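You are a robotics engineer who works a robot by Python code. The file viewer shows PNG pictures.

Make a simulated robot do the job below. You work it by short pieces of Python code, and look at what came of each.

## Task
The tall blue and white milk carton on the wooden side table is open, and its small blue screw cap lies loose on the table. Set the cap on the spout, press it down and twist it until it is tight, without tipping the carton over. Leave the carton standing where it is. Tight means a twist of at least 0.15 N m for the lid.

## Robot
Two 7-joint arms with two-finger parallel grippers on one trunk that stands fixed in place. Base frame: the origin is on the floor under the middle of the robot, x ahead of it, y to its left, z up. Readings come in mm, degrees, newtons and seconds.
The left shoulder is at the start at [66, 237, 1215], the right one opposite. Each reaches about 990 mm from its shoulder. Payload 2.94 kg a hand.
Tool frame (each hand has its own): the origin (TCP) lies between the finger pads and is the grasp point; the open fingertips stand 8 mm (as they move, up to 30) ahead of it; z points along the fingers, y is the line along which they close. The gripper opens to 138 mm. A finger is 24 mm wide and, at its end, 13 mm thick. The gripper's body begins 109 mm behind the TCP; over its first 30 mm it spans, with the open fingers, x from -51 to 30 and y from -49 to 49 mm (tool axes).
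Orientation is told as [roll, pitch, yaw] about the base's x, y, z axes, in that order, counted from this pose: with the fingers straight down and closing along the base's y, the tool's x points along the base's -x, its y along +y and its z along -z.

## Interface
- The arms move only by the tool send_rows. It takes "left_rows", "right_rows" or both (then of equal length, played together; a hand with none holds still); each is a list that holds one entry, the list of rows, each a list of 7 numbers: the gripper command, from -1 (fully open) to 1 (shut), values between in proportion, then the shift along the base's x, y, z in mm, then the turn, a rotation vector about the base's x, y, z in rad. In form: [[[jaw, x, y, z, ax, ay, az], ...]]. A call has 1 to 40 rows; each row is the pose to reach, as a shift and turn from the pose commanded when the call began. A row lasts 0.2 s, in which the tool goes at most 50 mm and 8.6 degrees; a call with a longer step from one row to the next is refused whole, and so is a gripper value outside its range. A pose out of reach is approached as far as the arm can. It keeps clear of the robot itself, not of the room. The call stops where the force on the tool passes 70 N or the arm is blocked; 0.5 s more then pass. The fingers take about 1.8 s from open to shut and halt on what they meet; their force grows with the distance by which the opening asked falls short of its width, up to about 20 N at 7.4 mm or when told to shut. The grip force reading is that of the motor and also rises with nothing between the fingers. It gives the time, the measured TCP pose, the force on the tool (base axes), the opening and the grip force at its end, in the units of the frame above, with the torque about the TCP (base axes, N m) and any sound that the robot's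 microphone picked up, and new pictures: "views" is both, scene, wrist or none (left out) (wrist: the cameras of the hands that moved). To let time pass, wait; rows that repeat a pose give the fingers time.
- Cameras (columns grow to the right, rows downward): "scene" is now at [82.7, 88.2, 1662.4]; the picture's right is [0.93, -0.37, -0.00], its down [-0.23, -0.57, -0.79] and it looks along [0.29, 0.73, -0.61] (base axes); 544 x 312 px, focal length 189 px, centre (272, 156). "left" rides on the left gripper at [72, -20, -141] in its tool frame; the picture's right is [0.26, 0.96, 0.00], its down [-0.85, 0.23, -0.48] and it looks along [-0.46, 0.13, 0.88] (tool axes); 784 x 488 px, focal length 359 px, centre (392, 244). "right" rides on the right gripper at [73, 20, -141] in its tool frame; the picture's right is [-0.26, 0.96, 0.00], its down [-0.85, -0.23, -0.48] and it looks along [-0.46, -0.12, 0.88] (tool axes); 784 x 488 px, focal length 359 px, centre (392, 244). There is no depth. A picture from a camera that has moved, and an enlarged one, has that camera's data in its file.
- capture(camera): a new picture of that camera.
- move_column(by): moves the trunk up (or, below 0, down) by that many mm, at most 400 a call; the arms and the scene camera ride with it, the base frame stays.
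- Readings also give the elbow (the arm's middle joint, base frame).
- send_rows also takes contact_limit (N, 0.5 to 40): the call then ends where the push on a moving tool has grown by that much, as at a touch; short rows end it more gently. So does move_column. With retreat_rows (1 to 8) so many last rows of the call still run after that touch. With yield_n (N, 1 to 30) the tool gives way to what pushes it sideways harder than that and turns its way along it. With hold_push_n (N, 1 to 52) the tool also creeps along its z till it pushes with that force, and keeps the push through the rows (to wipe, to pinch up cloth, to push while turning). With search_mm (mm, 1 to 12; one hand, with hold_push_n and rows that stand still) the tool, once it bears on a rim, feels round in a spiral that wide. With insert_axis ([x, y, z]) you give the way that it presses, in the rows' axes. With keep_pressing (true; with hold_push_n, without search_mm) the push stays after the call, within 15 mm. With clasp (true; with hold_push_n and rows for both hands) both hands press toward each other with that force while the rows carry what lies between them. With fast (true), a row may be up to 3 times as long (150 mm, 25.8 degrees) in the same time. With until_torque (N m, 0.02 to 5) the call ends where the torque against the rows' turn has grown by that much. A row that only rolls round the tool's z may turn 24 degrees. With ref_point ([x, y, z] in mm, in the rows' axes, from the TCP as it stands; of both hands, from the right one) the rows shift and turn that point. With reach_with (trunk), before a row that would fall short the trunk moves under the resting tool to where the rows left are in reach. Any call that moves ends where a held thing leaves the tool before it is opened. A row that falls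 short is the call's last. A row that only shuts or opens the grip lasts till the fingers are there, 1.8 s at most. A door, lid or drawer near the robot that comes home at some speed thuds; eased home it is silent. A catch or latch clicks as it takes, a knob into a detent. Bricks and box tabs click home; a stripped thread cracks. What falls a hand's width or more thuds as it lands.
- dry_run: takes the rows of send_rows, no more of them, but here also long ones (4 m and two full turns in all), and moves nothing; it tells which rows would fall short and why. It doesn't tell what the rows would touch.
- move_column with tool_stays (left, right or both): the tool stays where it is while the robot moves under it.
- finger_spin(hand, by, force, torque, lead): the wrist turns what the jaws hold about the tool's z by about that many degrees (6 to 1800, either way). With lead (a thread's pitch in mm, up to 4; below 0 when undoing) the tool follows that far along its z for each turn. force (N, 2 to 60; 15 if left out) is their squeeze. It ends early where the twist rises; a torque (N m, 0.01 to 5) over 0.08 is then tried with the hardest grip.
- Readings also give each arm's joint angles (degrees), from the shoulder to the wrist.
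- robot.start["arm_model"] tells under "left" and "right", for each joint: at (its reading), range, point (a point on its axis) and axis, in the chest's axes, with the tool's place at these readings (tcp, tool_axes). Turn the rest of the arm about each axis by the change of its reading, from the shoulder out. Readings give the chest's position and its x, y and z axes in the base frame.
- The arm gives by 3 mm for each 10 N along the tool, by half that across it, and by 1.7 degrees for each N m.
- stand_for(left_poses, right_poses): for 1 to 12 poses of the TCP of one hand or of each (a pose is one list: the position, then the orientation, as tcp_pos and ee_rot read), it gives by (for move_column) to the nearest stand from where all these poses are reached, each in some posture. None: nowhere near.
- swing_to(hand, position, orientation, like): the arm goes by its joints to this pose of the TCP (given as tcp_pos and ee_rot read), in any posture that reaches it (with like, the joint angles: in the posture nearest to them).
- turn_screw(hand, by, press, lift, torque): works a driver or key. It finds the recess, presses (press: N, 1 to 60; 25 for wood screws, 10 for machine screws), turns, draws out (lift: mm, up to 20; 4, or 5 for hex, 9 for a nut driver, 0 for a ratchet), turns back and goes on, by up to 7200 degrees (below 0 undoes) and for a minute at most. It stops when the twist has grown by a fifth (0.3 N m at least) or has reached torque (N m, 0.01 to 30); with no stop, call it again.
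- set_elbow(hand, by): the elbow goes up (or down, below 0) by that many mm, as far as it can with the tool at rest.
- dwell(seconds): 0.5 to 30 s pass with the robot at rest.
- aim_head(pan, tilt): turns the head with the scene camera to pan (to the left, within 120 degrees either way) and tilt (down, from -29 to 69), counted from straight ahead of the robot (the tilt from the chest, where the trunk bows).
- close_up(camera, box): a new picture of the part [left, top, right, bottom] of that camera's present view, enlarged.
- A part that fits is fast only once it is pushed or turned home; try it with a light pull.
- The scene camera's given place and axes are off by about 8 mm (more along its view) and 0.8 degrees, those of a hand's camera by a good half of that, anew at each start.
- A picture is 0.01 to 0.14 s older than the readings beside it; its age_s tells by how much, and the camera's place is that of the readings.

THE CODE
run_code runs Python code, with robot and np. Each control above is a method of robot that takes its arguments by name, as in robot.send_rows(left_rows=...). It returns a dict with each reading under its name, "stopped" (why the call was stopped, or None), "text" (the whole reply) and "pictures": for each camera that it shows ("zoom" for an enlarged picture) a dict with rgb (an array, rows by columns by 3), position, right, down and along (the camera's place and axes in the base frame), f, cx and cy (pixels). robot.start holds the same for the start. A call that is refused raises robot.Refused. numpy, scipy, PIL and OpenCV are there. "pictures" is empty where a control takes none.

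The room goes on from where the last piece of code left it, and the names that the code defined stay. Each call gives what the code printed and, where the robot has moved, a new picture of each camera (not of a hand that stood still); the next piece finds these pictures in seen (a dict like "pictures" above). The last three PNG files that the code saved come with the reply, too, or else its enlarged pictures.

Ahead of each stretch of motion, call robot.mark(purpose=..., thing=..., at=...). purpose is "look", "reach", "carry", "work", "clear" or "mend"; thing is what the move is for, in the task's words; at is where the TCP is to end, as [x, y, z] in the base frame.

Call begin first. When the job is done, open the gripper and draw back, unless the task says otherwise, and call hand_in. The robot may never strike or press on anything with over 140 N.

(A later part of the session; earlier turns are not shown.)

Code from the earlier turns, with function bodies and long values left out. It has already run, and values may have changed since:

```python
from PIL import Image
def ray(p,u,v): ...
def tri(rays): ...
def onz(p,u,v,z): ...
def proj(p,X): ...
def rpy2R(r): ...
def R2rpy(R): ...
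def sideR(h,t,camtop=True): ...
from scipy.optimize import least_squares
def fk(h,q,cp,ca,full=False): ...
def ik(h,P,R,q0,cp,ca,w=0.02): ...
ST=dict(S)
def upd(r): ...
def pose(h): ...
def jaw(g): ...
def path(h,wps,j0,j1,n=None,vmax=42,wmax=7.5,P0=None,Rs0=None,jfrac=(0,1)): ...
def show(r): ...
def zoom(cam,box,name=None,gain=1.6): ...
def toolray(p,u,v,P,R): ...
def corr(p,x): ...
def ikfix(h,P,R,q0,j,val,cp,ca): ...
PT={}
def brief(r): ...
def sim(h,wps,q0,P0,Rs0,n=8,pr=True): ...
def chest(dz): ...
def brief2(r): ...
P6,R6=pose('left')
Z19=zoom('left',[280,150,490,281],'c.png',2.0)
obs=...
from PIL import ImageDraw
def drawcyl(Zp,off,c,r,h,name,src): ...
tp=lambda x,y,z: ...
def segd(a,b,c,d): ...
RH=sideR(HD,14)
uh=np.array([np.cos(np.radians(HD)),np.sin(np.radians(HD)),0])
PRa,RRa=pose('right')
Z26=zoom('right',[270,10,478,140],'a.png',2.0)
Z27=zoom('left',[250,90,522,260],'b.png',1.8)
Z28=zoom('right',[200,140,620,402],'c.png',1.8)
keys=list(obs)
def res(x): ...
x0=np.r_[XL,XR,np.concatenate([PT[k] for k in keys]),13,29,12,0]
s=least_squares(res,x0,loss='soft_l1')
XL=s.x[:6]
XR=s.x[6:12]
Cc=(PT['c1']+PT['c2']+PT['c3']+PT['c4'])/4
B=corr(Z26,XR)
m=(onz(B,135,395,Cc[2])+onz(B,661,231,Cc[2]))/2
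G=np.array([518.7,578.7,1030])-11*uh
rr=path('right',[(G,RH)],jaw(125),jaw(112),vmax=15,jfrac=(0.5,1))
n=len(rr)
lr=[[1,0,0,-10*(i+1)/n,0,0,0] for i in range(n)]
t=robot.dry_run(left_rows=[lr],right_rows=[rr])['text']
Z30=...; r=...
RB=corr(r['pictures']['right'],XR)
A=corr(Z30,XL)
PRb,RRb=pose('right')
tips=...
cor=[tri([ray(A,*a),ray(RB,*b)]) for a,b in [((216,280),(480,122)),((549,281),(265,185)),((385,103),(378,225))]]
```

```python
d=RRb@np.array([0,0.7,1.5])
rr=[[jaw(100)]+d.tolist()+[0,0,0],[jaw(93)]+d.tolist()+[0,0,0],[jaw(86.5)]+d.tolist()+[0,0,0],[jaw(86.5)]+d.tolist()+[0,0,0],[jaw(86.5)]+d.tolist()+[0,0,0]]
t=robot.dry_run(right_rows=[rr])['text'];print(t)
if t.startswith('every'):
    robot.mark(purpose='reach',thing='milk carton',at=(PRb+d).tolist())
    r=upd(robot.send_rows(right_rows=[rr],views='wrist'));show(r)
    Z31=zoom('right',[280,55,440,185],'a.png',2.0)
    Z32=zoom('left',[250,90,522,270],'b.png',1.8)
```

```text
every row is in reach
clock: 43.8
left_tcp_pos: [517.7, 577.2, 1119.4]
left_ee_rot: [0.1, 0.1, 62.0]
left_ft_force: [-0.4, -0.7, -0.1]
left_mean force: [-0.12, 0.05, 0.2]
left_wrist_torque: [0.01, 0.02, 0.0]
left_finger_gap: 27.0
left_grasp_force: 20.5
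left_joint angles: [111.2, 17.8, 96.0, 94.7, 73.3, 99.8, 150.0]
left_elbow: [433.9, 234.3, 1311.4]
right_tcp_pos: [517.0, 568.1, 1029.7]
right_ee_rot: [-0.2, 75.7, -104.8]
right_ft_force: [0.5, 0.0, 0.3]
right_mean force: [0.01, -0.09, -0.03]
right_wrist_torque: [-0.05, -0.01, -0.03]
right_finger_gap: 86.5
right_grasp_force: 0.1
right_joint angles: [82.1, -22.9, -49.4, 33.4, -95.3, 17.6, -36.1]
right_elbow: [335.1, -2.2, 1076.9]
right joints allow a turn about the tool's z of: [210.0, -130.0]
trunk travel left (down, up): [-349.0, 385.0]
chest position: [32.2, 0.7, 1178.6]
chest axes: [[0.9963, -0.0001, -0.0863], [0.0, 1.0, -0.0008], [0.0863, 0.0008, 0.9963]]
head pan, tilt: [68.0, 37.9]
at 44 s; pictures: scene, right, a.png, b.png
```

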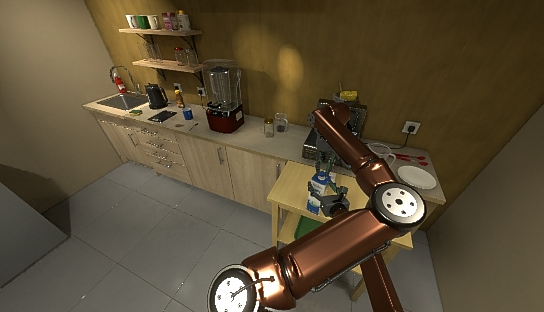

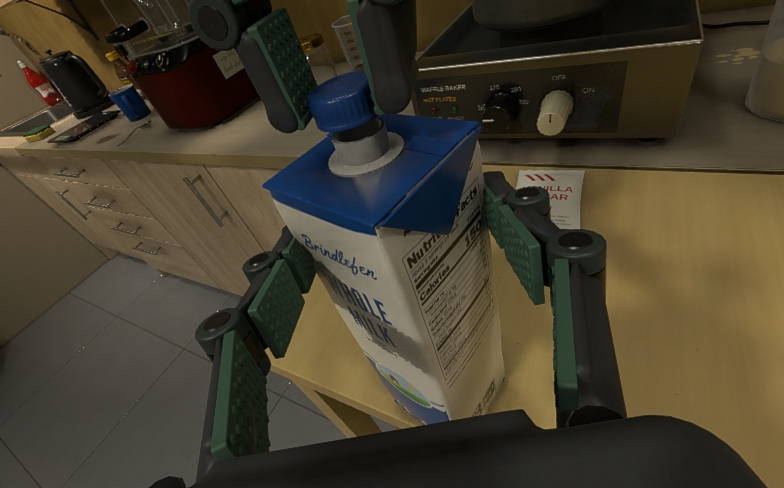

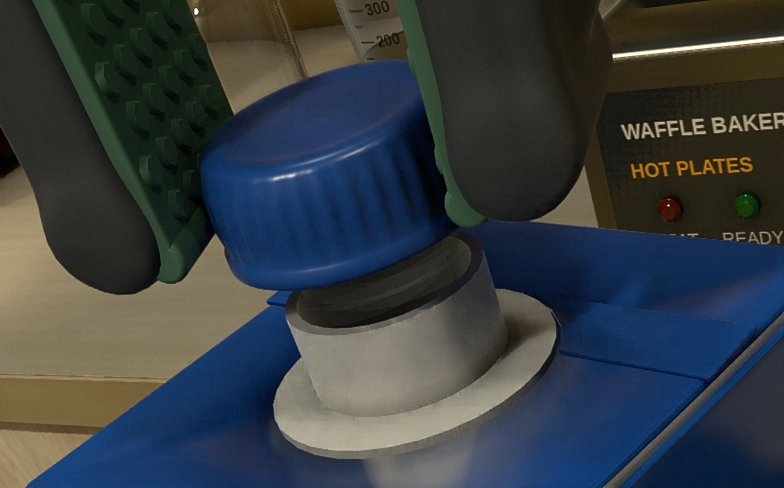

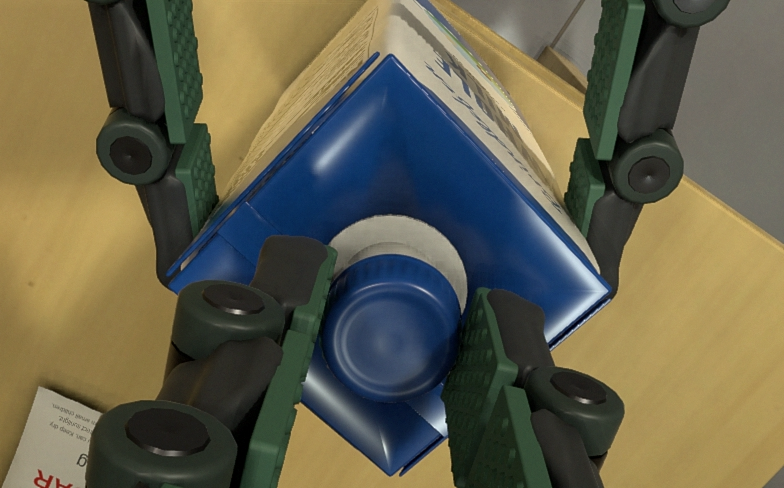

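```python
robot.mark(purpose='reach',thing='milk carton',at=ST['right_tcp_pos'])
r=upd(robot.send_rows(right_rows=[[[jaw(81),0,0,0,0,0,0]]*3],views='wrist'));brief(r);print(r['right_grasp_force'],r['right_wrist_torque'])
Z33=zoom('right',[280,55,440,185],'a.png',2.0)
Z34=zoom('left',[250,90,522,270],'b.png',1.8)
```

```text
44.8 stop None | L [517.7, 577.2, 1119.4] [0.1, 0.1, 62.0] [0.0, -0.12, -0.02] [-0.02, -0.02, 0.0] 27.0 | R [517.2, 568.0, 1030.0] [-0.4, 76.1, -104.7] [-0.08, -0.08, -0.01] 80.8 | chest [32.2, 0.6, 1178.6] [433.9, 234.3, 1311.4]
0.0 [-0.03, 0.01, 0.02]
at 45 s; pictures: scene, right, a.png, b.png
```

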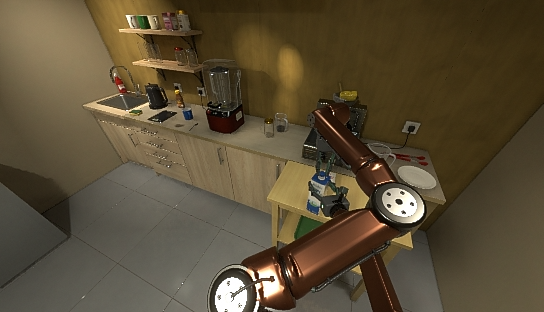

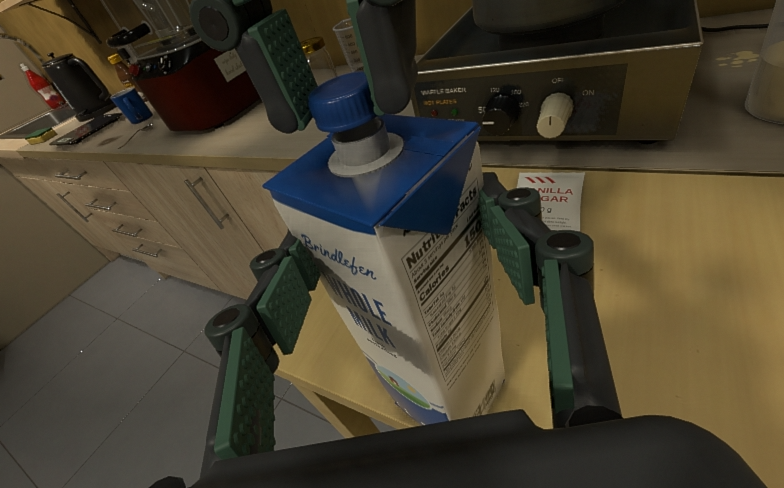

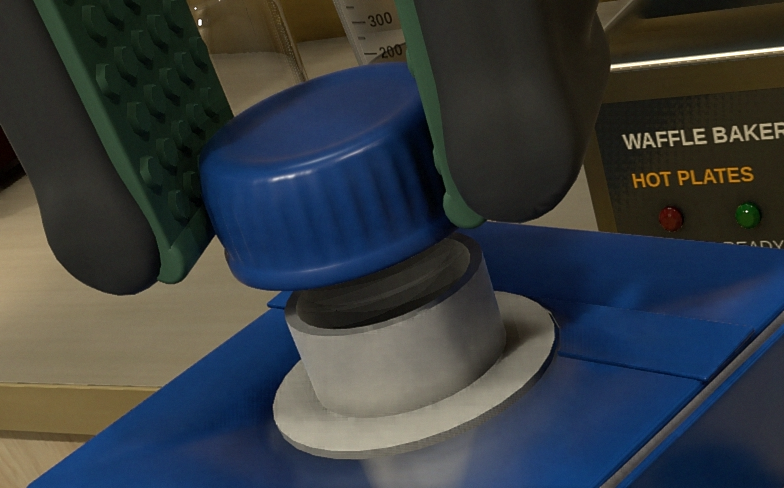

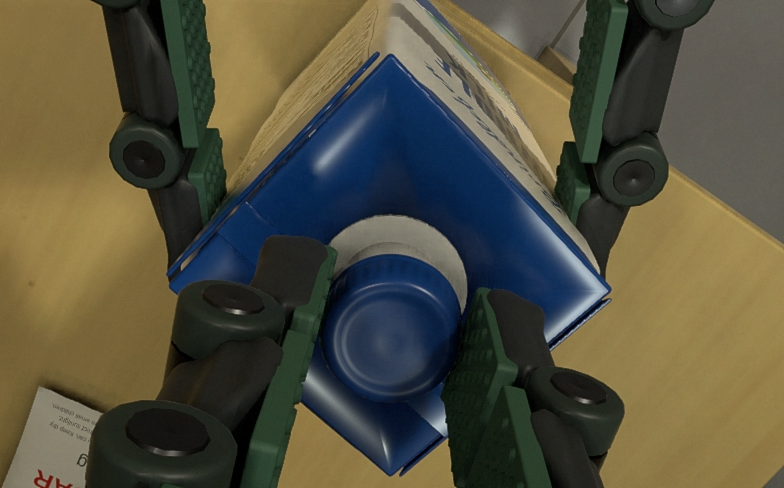

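```python
GA=81
while GA>58:
    GA-=4.5
    r=upd(robot.send_rows(right_rows=[[[jaw(GA),0,0,0,0,0,0]]]))
    print(GA,r['right_finger_gap'],r['right_grasp_force'],r['right_ft_force'],r['right_wrist_torque'],r['right_tcp_pos'],r['stopped'])
    if r['right_grasp_force']>5 or np.linalg.norm(r['right_ft_force'])>4: break
Z33=zoom('right',[280,55,440,185],'a.png',2.0)
Z34=zoom('left',[250,90,522,270],'b.png',1.8)
```

```text
76.5 76.8 0.4 [-0.4, -0.3, -0.6] [0.02, 0.04, 0.02] [516.9, 568.1, 1030.1] None
72.0 74.7 7.8 [-1.5, 1.0, 2.8] [-0.01, -0.06, -0.02] [515.1, 567.7, 1031.2] None
at 46 s; pictures: scene, right, a.png, b.png
```

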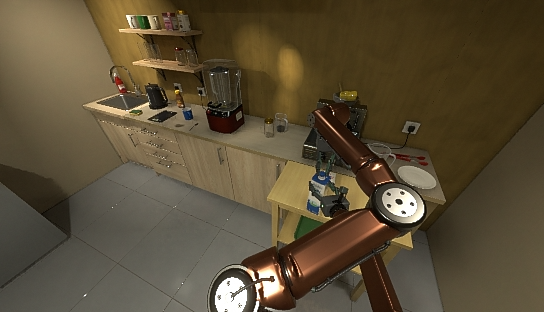

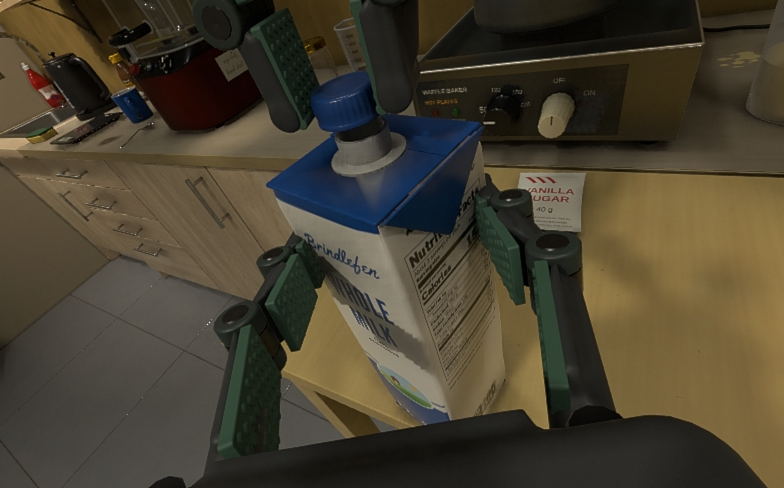

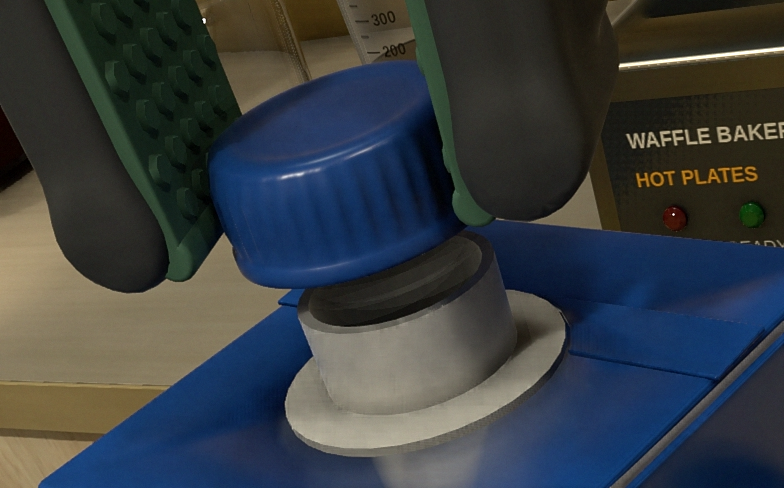

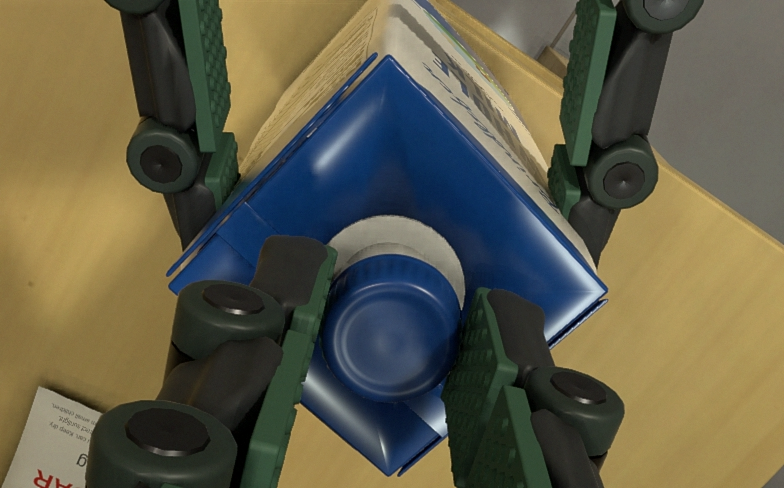

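```python
np.set_printoptions(precision=2,suppress=True)
A=corr(Z34,XL);B=corr(Z33,XR);PL,RL=pose('left')
th=np.linspace(0,2*np.pi,361)
def circ(Zp,c,rad):
    X=np.array(c)+np.c_[rad*np.cos(th),rad*np.sin(th),0*th];d=X-Zp['position'];w=d@Zp['along']
    return np.c_[Zp['cx']+Zp['f']*(d@Zp['right'])/w,Zp['cy']+Zp['f']*(d@Zp['down'])/w]
def dcurve(C,p):
    a=C[:-1];b=C[1:];t=np.clip(((p-a)*(b-a)).sum(1)/((b-a)**2).sum(1),0,1);return np.linalg.norm(a+(b-a)*t[:,None]-p,axis=1).min()
def fitc(data,x0):
    f=lambda x:np.array([dcurve(circ(Zp,x[:3],x[3]),np.array(p,float)) for Zp,ps in data for p in ps])
    s=least_squares(f,x0);return s.x,np.round(np.sqrt(np.mean(s.fun**2)),2)
fl,e=fitc([(A,[(330,244),(355,223),(391,215),(430,226),(455,255),(465,295)]),(B,[(286,408),(300,436),(360,447),(450,428),(530,383),(567,325),(550,299),(515,290),(297,374)])],[518.5,578.5,1071,16]);print('flange',fl,e)
Image.fromarray(np.clip(Z33['rgb'][150:470,180:600]*2.4,0,255).astype('uint8')).resize((1260,960),Image.BICUBIC).save('c.png')
cc=PL+RL@[0.2,0,32.3]
for Zp,src,nm in ((A,Z34,'a.png'),(B,Z33,'b.png')):
    im=Image.fromarray(np.clip(src['rgb']*2.0,0,255).astype('uint8'));d=ImageDraw.Draw(im)
    for c,rad,col in [(fl[:3],fl[3],'red'),(fl[:3]+[0,0,10.4],10.8,'red'),(cc,13.0,'yellow'),(cc+[0,0,9.5],13.2,'yellow')]:
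        d.line([tuple(p) for p in circ(Zp,c,rad)],fill=col)
    im.save(nm)
print(cc)
```

```text
flange [ 518.6  580.  1070.5   15.9] 3.04
[ 517.23  576.9  1087.3 ]
at 46 s; pictures: c.png, a.png, b.png
```

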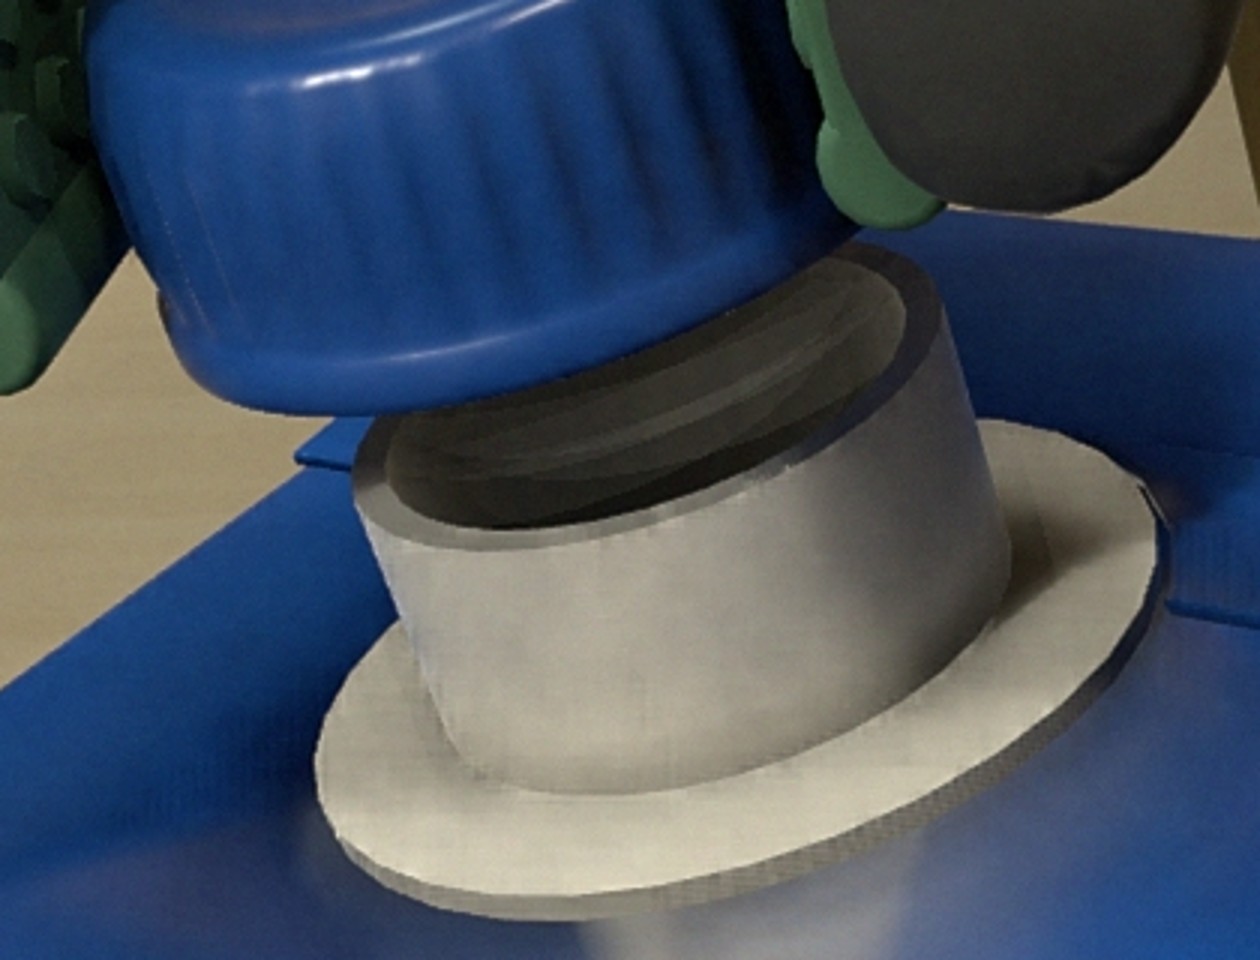

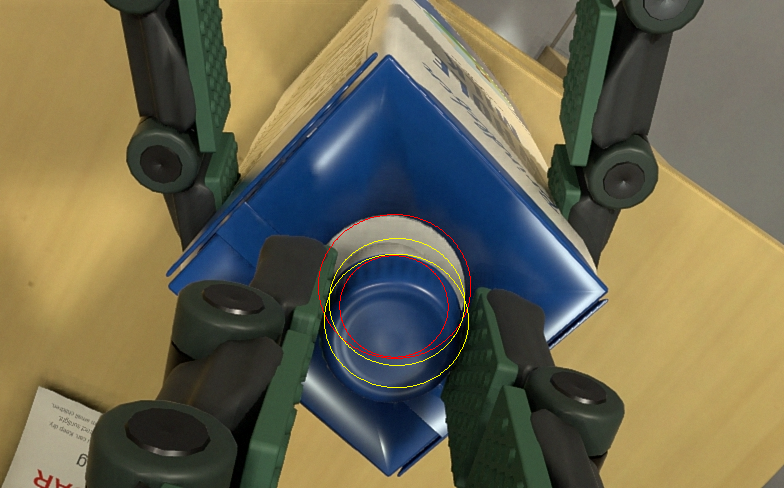

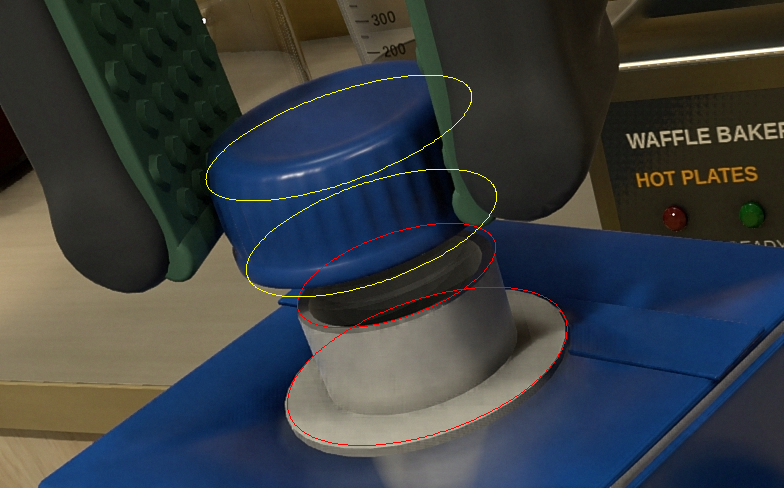

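```python
Z35=zoom('left',[350,155,425,240],'c.png',2.2)
cvt=lambda ps:[(180+x/3,150+y/3) for x,y in ps]
rimB=cvt([(352,480),(400,538),(500,550),(650,526),(800,463),(920,360),(940,295),(870,247),(380,420)])
capB=cvt([(157,300),(175,355),(230,398),(330,415),(450,405),(600,366),(750,300),(860,230)])
print({k:Z35[k] for k in('f','cx','cy')},Z35['rgb'].shape)
```

```text
{'f': 2060.1, 'cx': 417.8, 'cy': 511.0} (488, 784, 3)
at 46 s; pictures: c.png
```

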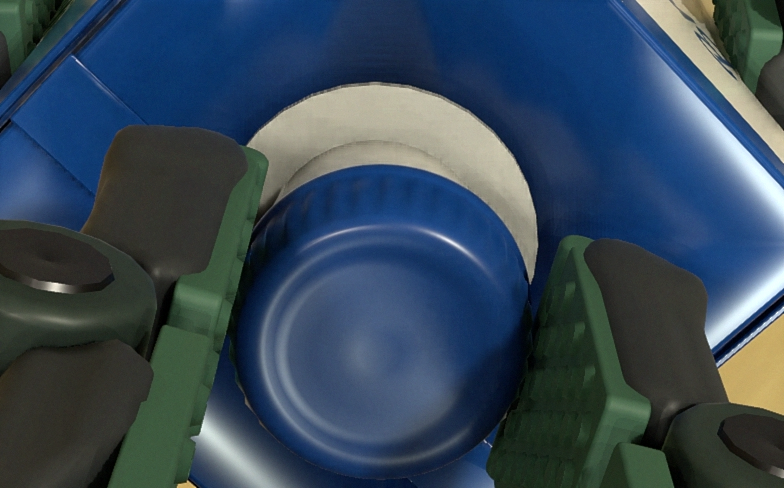

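```python
A2=corr(Z35,XL)
flA=[(249,142),(280,112),(325,91),(377,83),(435,94),(490,128),(525,180),(538,235),(534,275)]
flB=cvt([(316,765),(345,845),(440,885),(560,895),(750,865),(950,775),(1100,670),(1157,540),(1120,470),(990,420),(355,665)])
fl,e=fitc([(A2,flA),(B,flB)],[518.5,579.5,1071,16]);print('flange',fl,e)
capA=[(262,222),(290,194),(335,172),(385,165),(440,176),(485,201),(515,243)]
cb,e=fitc([(A2,capA),(B,capB)],[518,579,1088,13]);print('cap bottom',cb,e)
f=lambda x:np.array([dcurve(circ(B,[fl[0],fl[1],x[0]],x[1]),np.array(p)) for p in rimB])
s=least_squares(f,[1081,10.8]);print('rim',s.x,np.sqrt(np.mean(s.fun**2)));rimz=s.x[0]
print('shift',fl[:2]-cb[:2],'gap',cb[2]-rimz,'cap in tool',RL.T@(cb[:3]-PL))
for Zp,src,nm in ((A2,Z35,'a.png'),(B,Z33,'b.png')):
    im=Image.fromarray(np.clip(src['rgb']*2.0,0,255).astype('uint8'));d=ImageDraw.Draw(im)
    for c,rad,col in [(fl[:3],fl[3],'red'),([fl[0],fl[1],rimz],s.x[1],'red'),(cb[:3],cb[3],'yellow'),(cb[:3]+[0,0,9],cb[3],'yellow')]:
        d.line([tuple(p) for p in circ(Zp,c,rad)],fill=col)
    im.save(nm)
```

```text
flange [ 518.98  579.74 1070.32   15.66] 4.91
cap bottom [ 519.16  582.32 1086.95   15.29] 3.93
rim [1080.43   10.73] 4.263325828830713
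shift [-0.18 -2.58] gap 6.520553473741529 cap in tool [-5.49  0.84 32.64]
at 46 s; pictures: a.png, b.png
```

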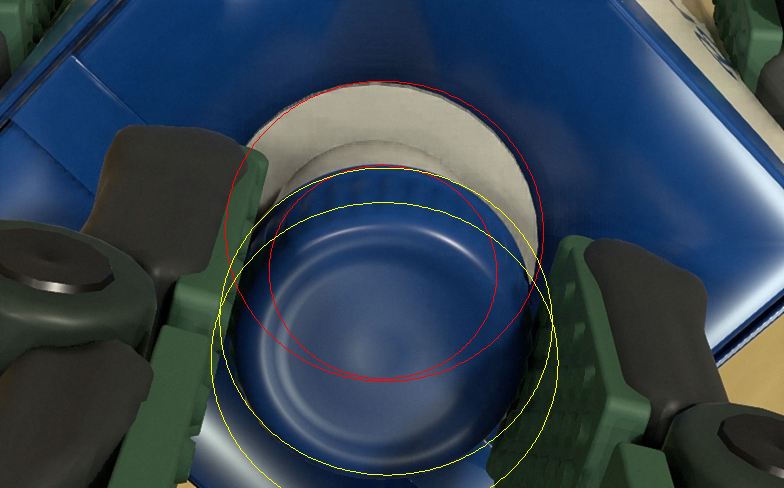

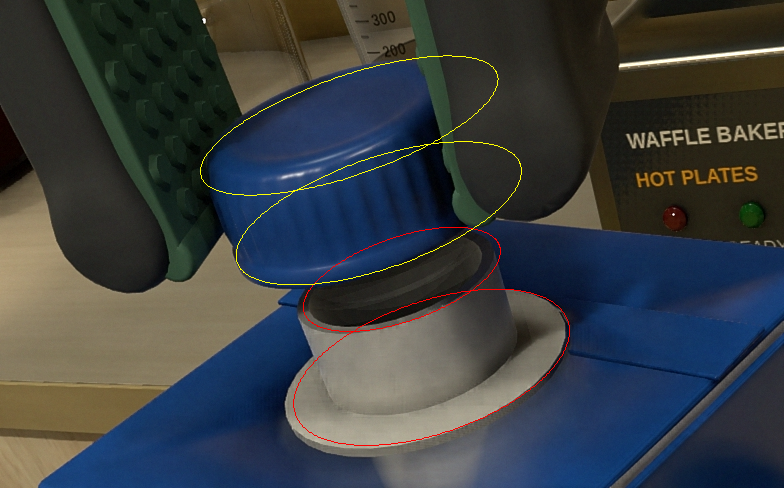

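```python
capA2=[(236,370),(262,425),(310,463),(378,479),(440,468),(480,442)]
capB2=[(214,140),(260,101),(330,72),(390,62)]
def Bs(x):
    q=dict(B);q['position']=B['position']+B['right']*x[8];return q
def f(x):
    Bq=Bs(x);fl=x[:3];cb=x[3:6];out=[]
    for Zp,ps,c,rad in [(A2,flA,fl,x[6]),(Bq,flB,fl,x[6]),(A2,capA,cb,x[7]),(Bq,capB,cb,x[7]),(Bq,rimB,[fl[0],fl[1],x[9]],x[10]),(A2,capA2,cb+[0,0,x[11]],x[7])]:
        C=circ(Zp,c,rad);out+=[dcurve(C,np.array(p,float)) for p in ps]
    return np.r_[out,(x[7]-13.1)/0.1,(x[11]-8.5)/0.3]
s=least_squares(f,[518.9,579.5,1070.5,517.5,578.5,1088,15.8,13.1,0.8,1080.5,10.8,8.5]);x=s.x
print(x,np.sqrt(np.mean(s.fun**2)));fl=x[:3];cb=x[3:6];rimz=x[9]
print('shift',fl[:2]-cb[:2],'gap',cb[2]-rimz,'cap in tool',RL.T@(cb[:3]-PL))
for Zp,src,nm in ((A2,Z35,'a.png'),(Bs(x),Z33,'b.png')):
    im=Image.fromarray(np.clip(src['rgb']*2.0,0,255).astype('uint8'));d=ImageDraw.Draw(im)
    for c,rad,col in [(fl[:3],x[6],'red'),([fl[0],fl[1],rimz],x[10],'red'),(cb[:3],x[7],'yellow'),(cb[:3]+[0,0,x[11]],x[7],'yellow')]:
        d.line([tuple(p) for p in circ(Zp,c,rad)],fill=col)
    im.save(nm)
```

```text
[ 520.11  580.52 1069.31  518.96  580.34 1086.44   16.13   13.5     1.91
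 1079.38   10.77    8.45] 1.5160509221056546
shift [1.15 0.19] gap 7.060282420495469 cap in tool [-3.65  0.08 33.15]
at 46 s; pictures: a.png, b.png
```

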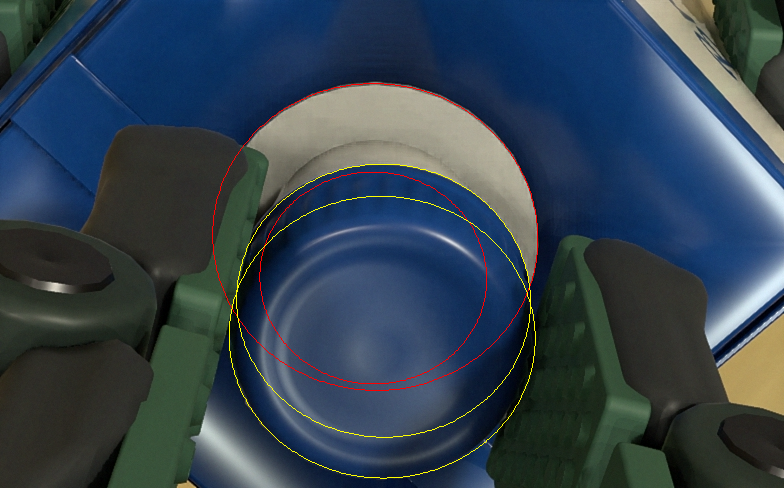

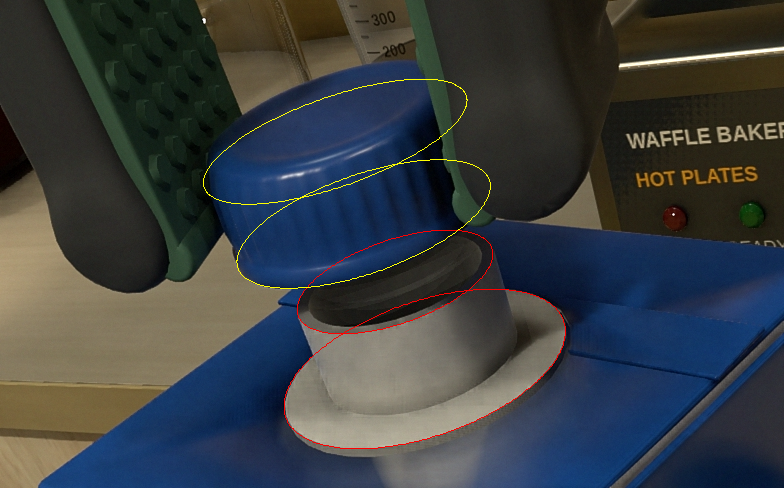

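```python
np.set_printoptions(precision=1,suppress=True)
CAPOFF=cb[:2]-PL[:2]; AIM=fl[:2]-CAPOFF; Z_RIM=PL[2]-(cb[2]-rimz); print('aim TCP',AIM,'rim at TCP z',Z_RIM)
rows=[[1,0.9,0.1,-z,0,0,0] for z in (2,4,6,8,10,12,14,16)]
robot.mark(purpose='carry',thing='small blue screw cap',at=[518.8,577.4,1106])
r=upd(robot.send_rows(left_rows=[rows],contact_limit=4,views='wrist'));show(r)
Z36=zoom('right',[280,55,440,185],'a.png',2.0)
Z37=zoom('left',[350,155,425,240],'b.png',2.2)
```

```text
aim TCP [518.6 577.3] rim at TCP z 1112.5397175795044
clock: 48.4
left_tcp_pos: [518.0, 577.4, 1107.5]
left_ee_rot: [0.2, 0.2, 62.0]
left_ft_force: [-1.1, -1.9, -1.0]
left_wrist_torque: [-0.02, 0.11, 0.01]
left_finger_gap: 27.0
left_grasp_force: 20.0
left_joint angles: [110.2, 17.5, 96.7, 95.1, 74.1, 99.3, 149.9]
left_elbow: [436.7, 230.9, 1301.1]
right_tcp_pos: [515.1, 567.6, 1031.1]
right_ee_rot: [0.3, 76.0, -104.1]
right_ft_force: [-0.3, 1.2, 2.0]
right_wrist_torque: [0.05, 0.03, -0.01]
right_finger_gap: 74.7
right_grasp_force: 7.5
right_joint angles: [81.6, -22.9, -49.2, 33.6, -95.0, 17.2, -37.2]
right_elbow: [334.8, -0.6, 1075.2]
left joints allow a turn about the tool's z of: [360.0, -20.0]
trunk travel left (down, up): [-349.0, 385.0]
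chest position: [32.0, 0.5, 1178.5]
chest axes: [[0.9963, -0.0001, -0.0861], [0.0, 1.0, -0.0006], [0.0861, 0.0006, 0.9963]]
head pan, tilt: [68.0, 37.9]
stopped in row 8 (left hand): the force on the tool changed by as much as was asked; the commanded pose now lies on the row's line, as far along as the tool got
at 48 s; pictures: scene, left, a.png, b.png
```

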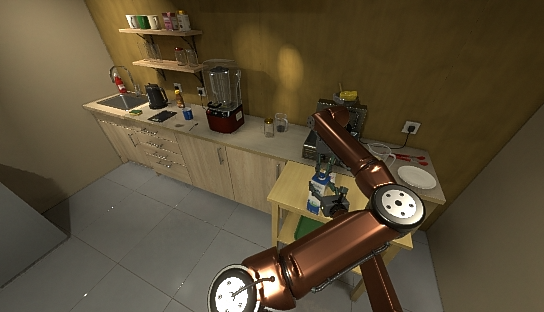

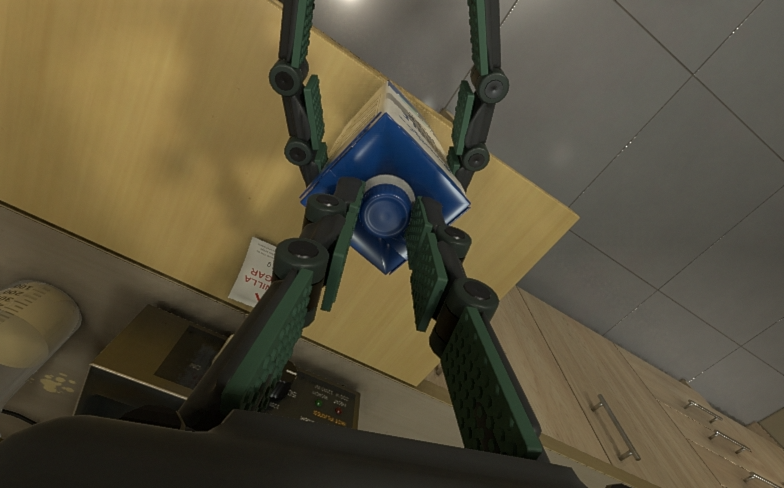

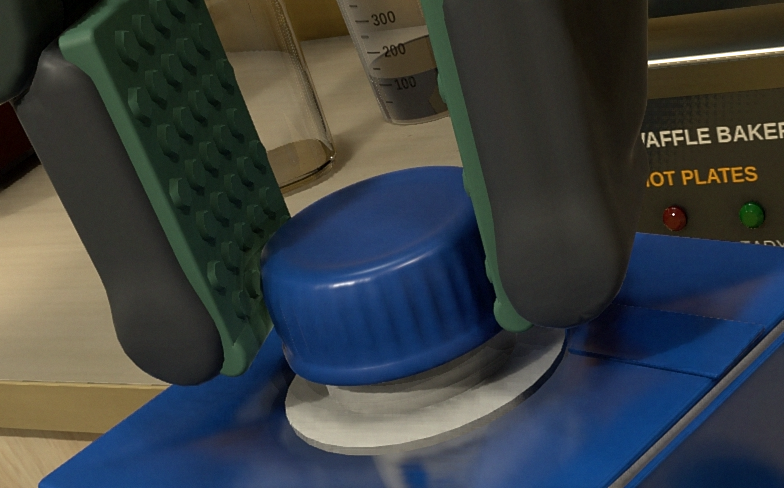

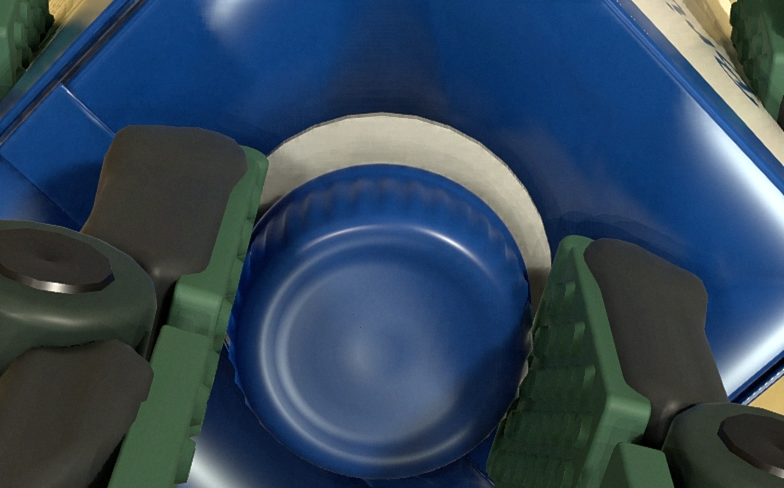

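```python
ang=np.cumsum([8,14]+[16]*9+[10])
rows=[[1,0,0,0,0,0,-float(np.radians(a))] for a in ang]
print(ang[-1],robot.dry_run(left_rows=[rows])['text'])
robot.mark(purpose='work',thing='small blue screw cap',at=[518,577.4,1105])
r=upd(robot.send_rows(left_rows=[rows],hold_push_n=10,until_torque=0.2,views='wrist'));show(r)
Z38=zoom('right',[280,55,440,185],'a.png',2.0)
Z39=zoom('left',[300,130,476,270],'b.png',2.0)
```

```text
176 every row is in reach
clock: 51.5
left_tcp_pos: [518.4, 577.4, 1105.5]
left_ee_rot: [0.0, 0.2, -114.0]
left_ft_force: [-0.7, 1.1, 8.8]
left_wrist_torque: [-0.06, 0.01, 0.03]
left_finger_gap: 27.0
left_grasp_force: 20.1
left_joint angles: [123.6, 22.0, 111.3, 94.4, 61.8, 84.0, -20.3]
left_elbow: [403.9, 239.5, 1384.1]
right_tcp_pos: [515.1, 567.3, 1031.1]
right_ee_rot: [0.2, 76.2, -104.4]
right_ft_force: [1.4, 1.6, 1.0]
right_wrist_torque: [0.06, -0.01, -0.05]
right_finger_gap: 74.7
right_grasp_force: 7.3
right_joint angles: [81.5, -23.0, -49.2, 33.5, -94.9, 17.1, -37.4]
right_elbow: [335.2, -1.8, 1073.4]
left joints allow a turn about the tool's z of: [180.0, -200.0]
trunk travel left (down, up): [-349.0, 385.0]
chest position: [30.6, 1.0, 1178.4]
chest axes: [[0.9963, 0.0, -0.0857], [0.0, 1.0, -0.0002], [0.0857, 0.0002, 0.9963]]
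head pan, tilt: [68.0, 37.9]
at 51 s; pictures: scene, left, a.png, b.png
```

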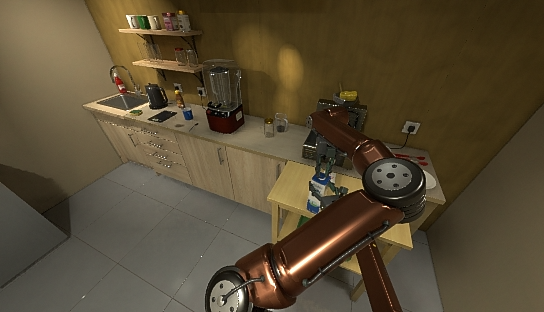

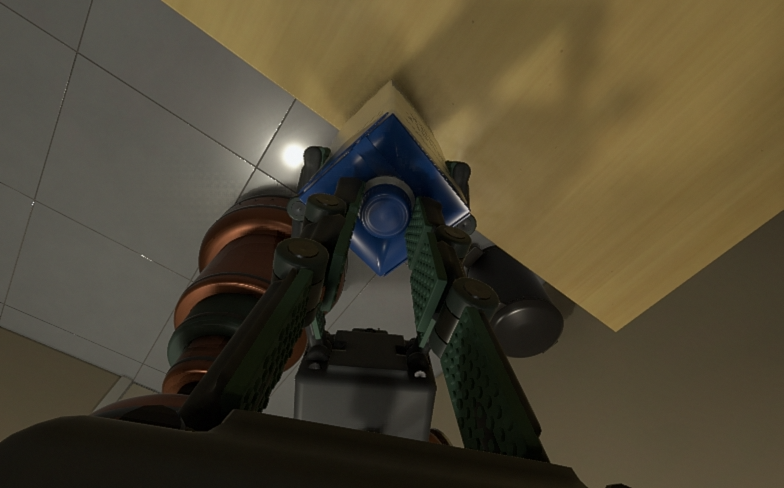

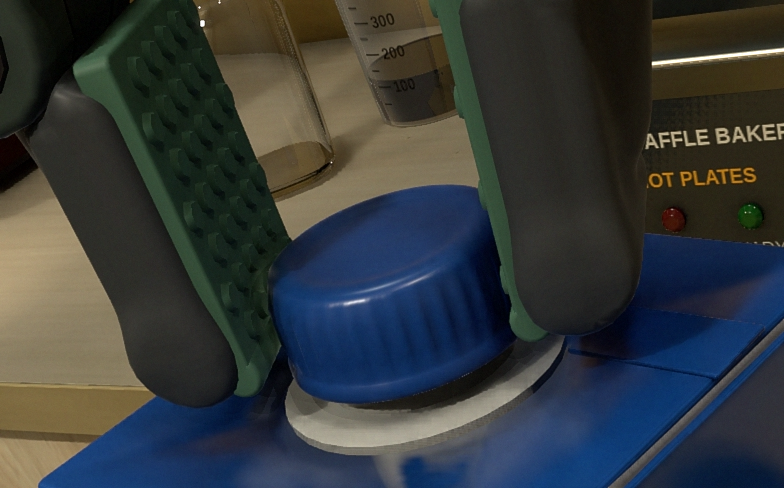

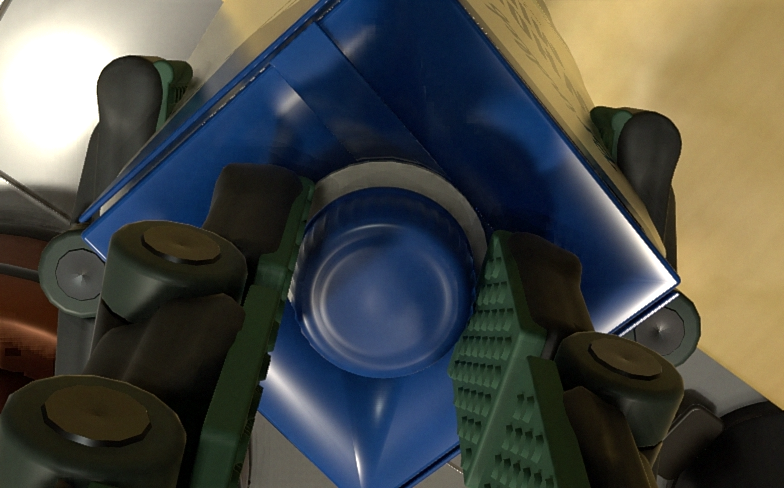

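```python
ang=np.cumsum([6]+[9]*17+[6])
rows=[[1,0,0,0,0,0,-float(np.radians(a))] for a in ang]
t=robot.dry_run(left_rows=[rows])['text'];print(ang[-1],t)
if t.startswith('every'):
    robot.mark(purpose='work',thing='small blue screw cap',at=[518.4,577.4,1104])
    r=upd(robot.send_rows(left_rows=[rows],hold_push_n=10,until_torque=0.22,views='wrist'));show(r)
    Z40=zoom('right',[280,55,440,185],'a.png',2.0)
    Z41=zoom('left',[300,130,476,270],'b.png',2.0)
```

```text
165 every row is in reach
clock: 54.4
left_tcp_pos: [518.7, 579.8, 1104.5]
left_ee_rot: [0.0, 0.0, 154.7]
left_ft_force: [-1.4, -1.5, 2.0]
left_wrist_torque: [0.0, 0.03, -0.23]
left_finger_gap: 27.0
left_grasp_force: 20.0
left_joint angles: [134.3, 29.5, 123.2, 92.4, 48.0, 72.6, -103.2]
left_elbow: [361.3, 268.7, 1445.6]
right_tcp_pos: [515.3, 568.0, 1030.8]
right_ee_rot: [-0.2, 76.1, -104.4]
right_ft_force: [1.3, 1.0, 0.5]
right_wrist_torque: [0.05, 0.01, 0.22]
right_finger_gap: 74.7
right_grasp_force: 7.3
right_joint angles: [81.5, -23.0, -48.9, 33.5, -94.5, 17.4, -38.0]
right_elbow: [335.2, -1.8, 1073.4]
left joints allow a turn about the tool's z of: [90.0, -290.0]
trunk travel left (down, up): [-349.0, 385.0]
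chest position: [31.3, 1.5, 1177.7]
chest axes: [[0.9962, -0.0002, -0.0867], [0.0001, 1.0, -0.0007], [0.0867, 0.0007, 0.9962]]
head pan, tilt: [68.0, 37.9]
stopped in row 12 (left hand): the torque grew by the amount asked; the commanded pose is now the measured one
at 54 s; pictures: scene, left, a.png, b.png
```

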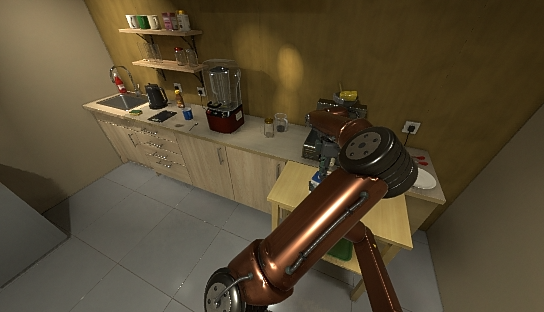

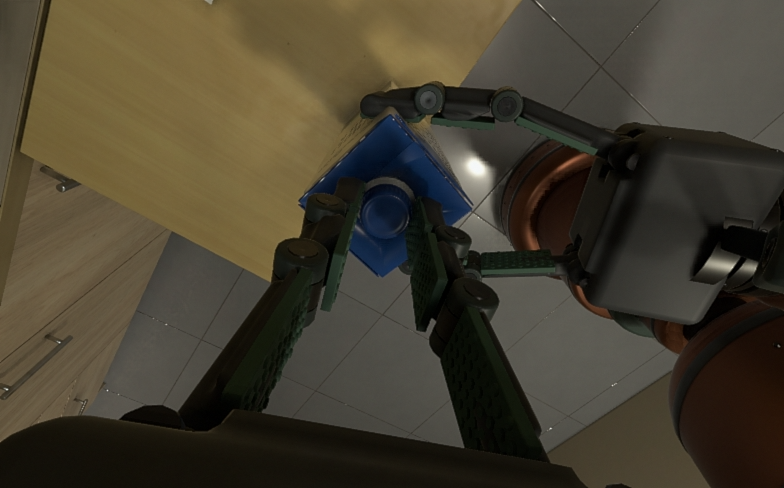

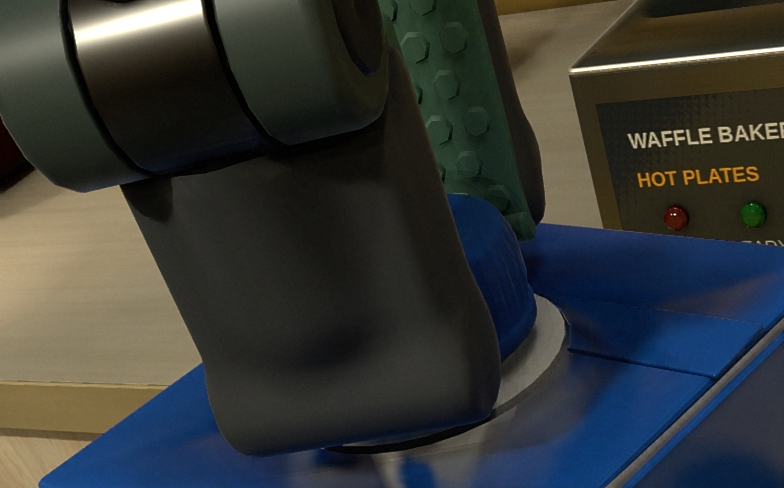

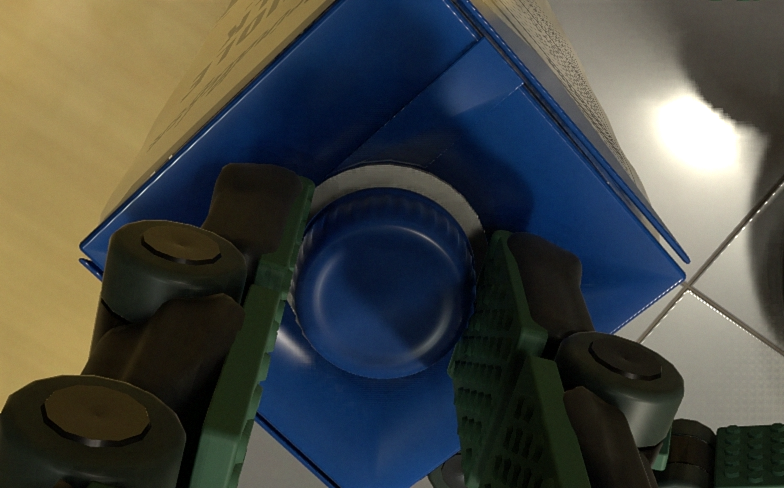

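```python
for i in range(2):
    r=upd(robot.dwell(seconds=0.5));print(r['left_wrist_torque'],r['right_wrist_torque'],r['left_mean force'],r['right_mean force'],r['left_tcp_pos'],r['left_ee_rot'],r['left_joint angles'][-1])
```

```text
[0.04, -0.03, -0.28] [0.04, -0.02, 0.25] [-1.48, -1.6, 0.62] [2.16, 1.43, 0.11] [518.4, 579.6, 1104.5] [0.0, 0.2, 155.2] -102.8
[-0.01, 0.01, -0.24] [0.04, -0.12, 0.24] [-2.21, -1.76, 1.06] [2.46, 1.02, 0.6] [518.3, 579.6, 1104.4] [0.0, 0.2, 155.2] -102.7
at 55 s; pictures: scene
```

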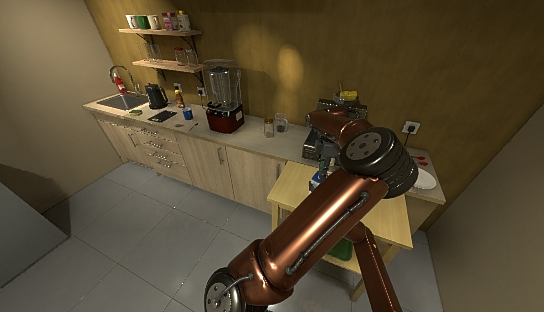

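```python
robot.mark(purpose='work',thing='small blue screw cap',at=[518.4,579.6,1104])
rows=[[1,0,0,0,0,0,-float(np.radians(a))] for a in (1,2,3,4,4,4)]
r=upd(robot.send_rows(left_rows=rows and [rows],hold_push_n=8));print(r['text'])
r=upd(robot.dwell(seconds=0.5));print(r['left_wrist_torque'],r['right_wrist_torque'],r['left_mean force'],r['right_mean force'],r['left_tcp_pos'],r['left_ee_rot'])
Z42=zoom('left',[300,130,476,270],'b.png',2.0)
```

```text
clock: 56.8
left_tcp_pos: [518.2, 579.6, 1104.4]
left_ee_rot: [-0.3, 0.2, 152.1]
left_ft_force: [-1.0, -0.2, 7.4]
left_mean force: [-1.22, -0.8, 7.69]
left_wrist_torque: [-0.01, 0.01, 0.23]
left_finger_gap: 27.0
left_grasp_force: 20.0
left_joint angles: [134.6, 29.8, 123.7, 92.5, 47.6, 71.8, -105.5]
left_elbow: [359.8, 267.9, 1447.9]
right_tcp_pos: [514.8, 568.0, 1030.8]
right_ee_rot: [0.0, 76.2, -104.8]
right_ft_force: [-0.6, -1.7, 2.2]
right_mean force: [-0.21, -0.81, 1.33]
right_wrist_torque: [0.03, -0.05, -0.16]
right_finger_gap: 75.5
right_grasp_force: 7.1
right_joint angles: [81.9, -23.0, -49.7, 33.4, -95.7, 16.7, -35.7]
right_elbow: [336.0, 1.6, 1078.2]
left joints allow a turn about the tool's z of: [90.0, -290.0]
trunk travel left (down, up): [-349.0, 385.0]
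chest position: [31.0, 0.8, 1177.7]
chest axes: [[0.9963, 0.0001, -0.0855], [-0.0001, 1.0, 0.0001], [0.0855, -0.0001, 0.9963]]
head pan, tilt: [68.0, 37.9]
[0.05, -0.02, 0.22] [0.0, 0.05, -0.15] [-0.75, 0.45, 7.02] [-1.12, -1.57, 1.58] [518.3, 579.6, 1104.4] [-0.4, 0.3, 152.1]
at 57 s; pictures: scene, left, b.png
```

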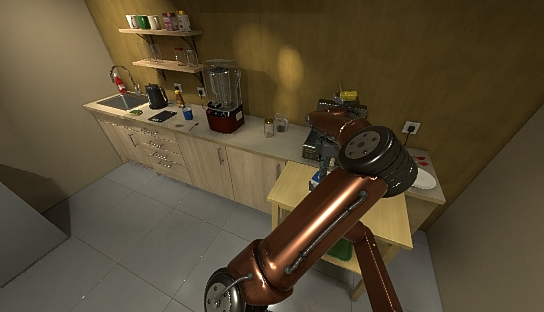

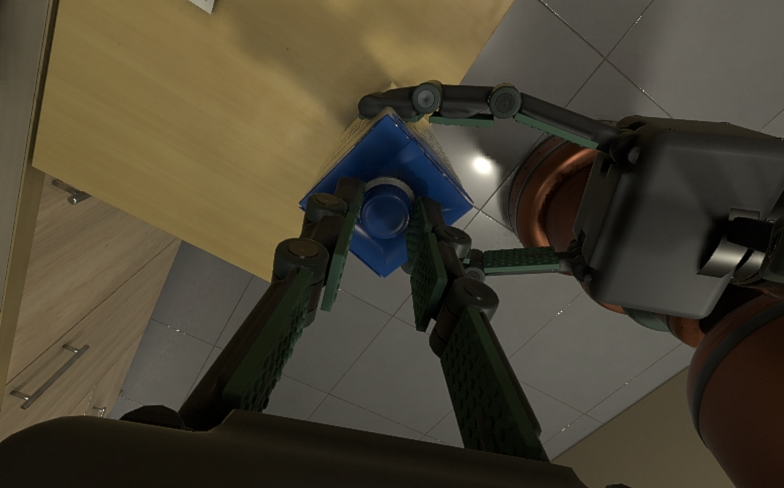

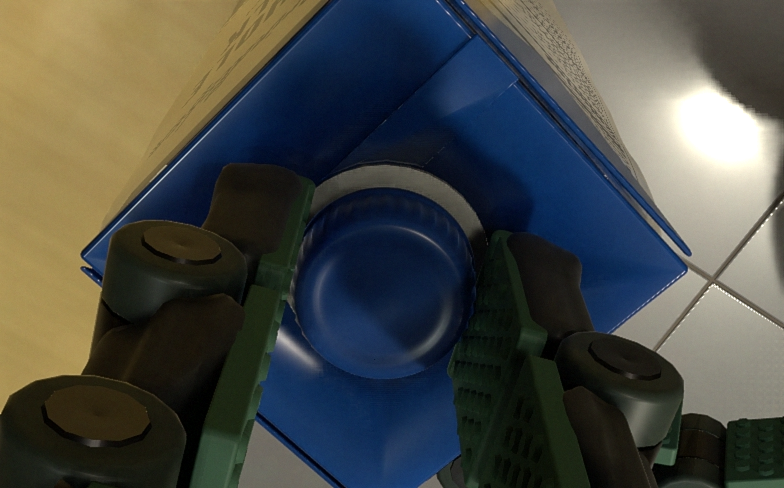

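```python
Pr,Rr=pose('right');bk=-np.array([uh[0],uh[1],-0.12])
Lz=[0,0,10,32,62,92,118,134,140,140,140];Lg=[42,48,48,52,66,80,95,110,125,138,138]
Rb=[0,0,0,0,0,10,35,70,105,132,142];Rg=[72,72,87,102,117,130,138,138,138,138,138]
lr=[[jaw(g),0,0,z,0,0,0] for g,z in zip(Lg,Lz)]
rr=[[jaw(g)]+(bk*b).tolist()+[0,0,0] for g,b in zip(Rg,Rb)]
t=robot.dry_run(left_rows=[lr],right_rows=[rr])['text'];print(t)
if t.startswith('every'):
    robot.mark(purpose='clear',thing='small blue screw cap and milk carton',at=[518.3,579.6,1244])
    r=upd(robot.send_rows(left_rows=[lr],right_rows=[rr],views='both'));show(r)
    Z43=zoom('right',[300,40,460,140],'a.png',2.0)
    Z44=zoom('left',[290,70,490,195],'b.png',2.0)
```

```text
every row is in reach
clock: 60.8
left_tcp_pos: [519.9, 579.0, 1239.7]
left_ee_rot: [-0.3, 0.3, 151.6]
left_ft_force: [-0.1, 0.6, 0.1]
left_wrist_torque: [-0.01, 0.02, 0.02]
left_finger_gap: 137.5
left_grasp_force: 0.1
left_joint angles: [140.3, 31.5, 114.7, 77.9, 41.7, 88.7, -100.6]
left_elbow: [328.4, 273.7, 1480.1]
right_tcp_pos: [479.3, 430.3, 1047.3]
right_ee_rot: [0.0, 76.1, -104.7]
right_ft_force: [-0.1, 0.0, 1.2]
right_wrist_torque: [-0.01, -0.02, 0.0]
right_finger_gap: 137.9
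right_grasp_force: 0.0
right_joint angles: [71.6, 1.4, -53.7, 81.1, -132.3, 31.9, 10.5]
right_elbow: [400.8, -150.6, 1031.0]
left joints allow a turn about the tool's z of: [100.0, -290.0]
right joints allow a turn about the tool's z of: [80.0, -260.0]
trunk travel left (down, up): [-349.0, 385.0]
chest position: [32.3, 1.5, 1178.7]
chest axes: [[0.9963, 0.0, -0.0862], [0.0, 1.0, -0.0006], [0.0862, 0.0006, 0.9963]]
head pan, tilt: [68.0, 37.9]
at 61 s; pictures: scene, right, left, a.png, b.png
```

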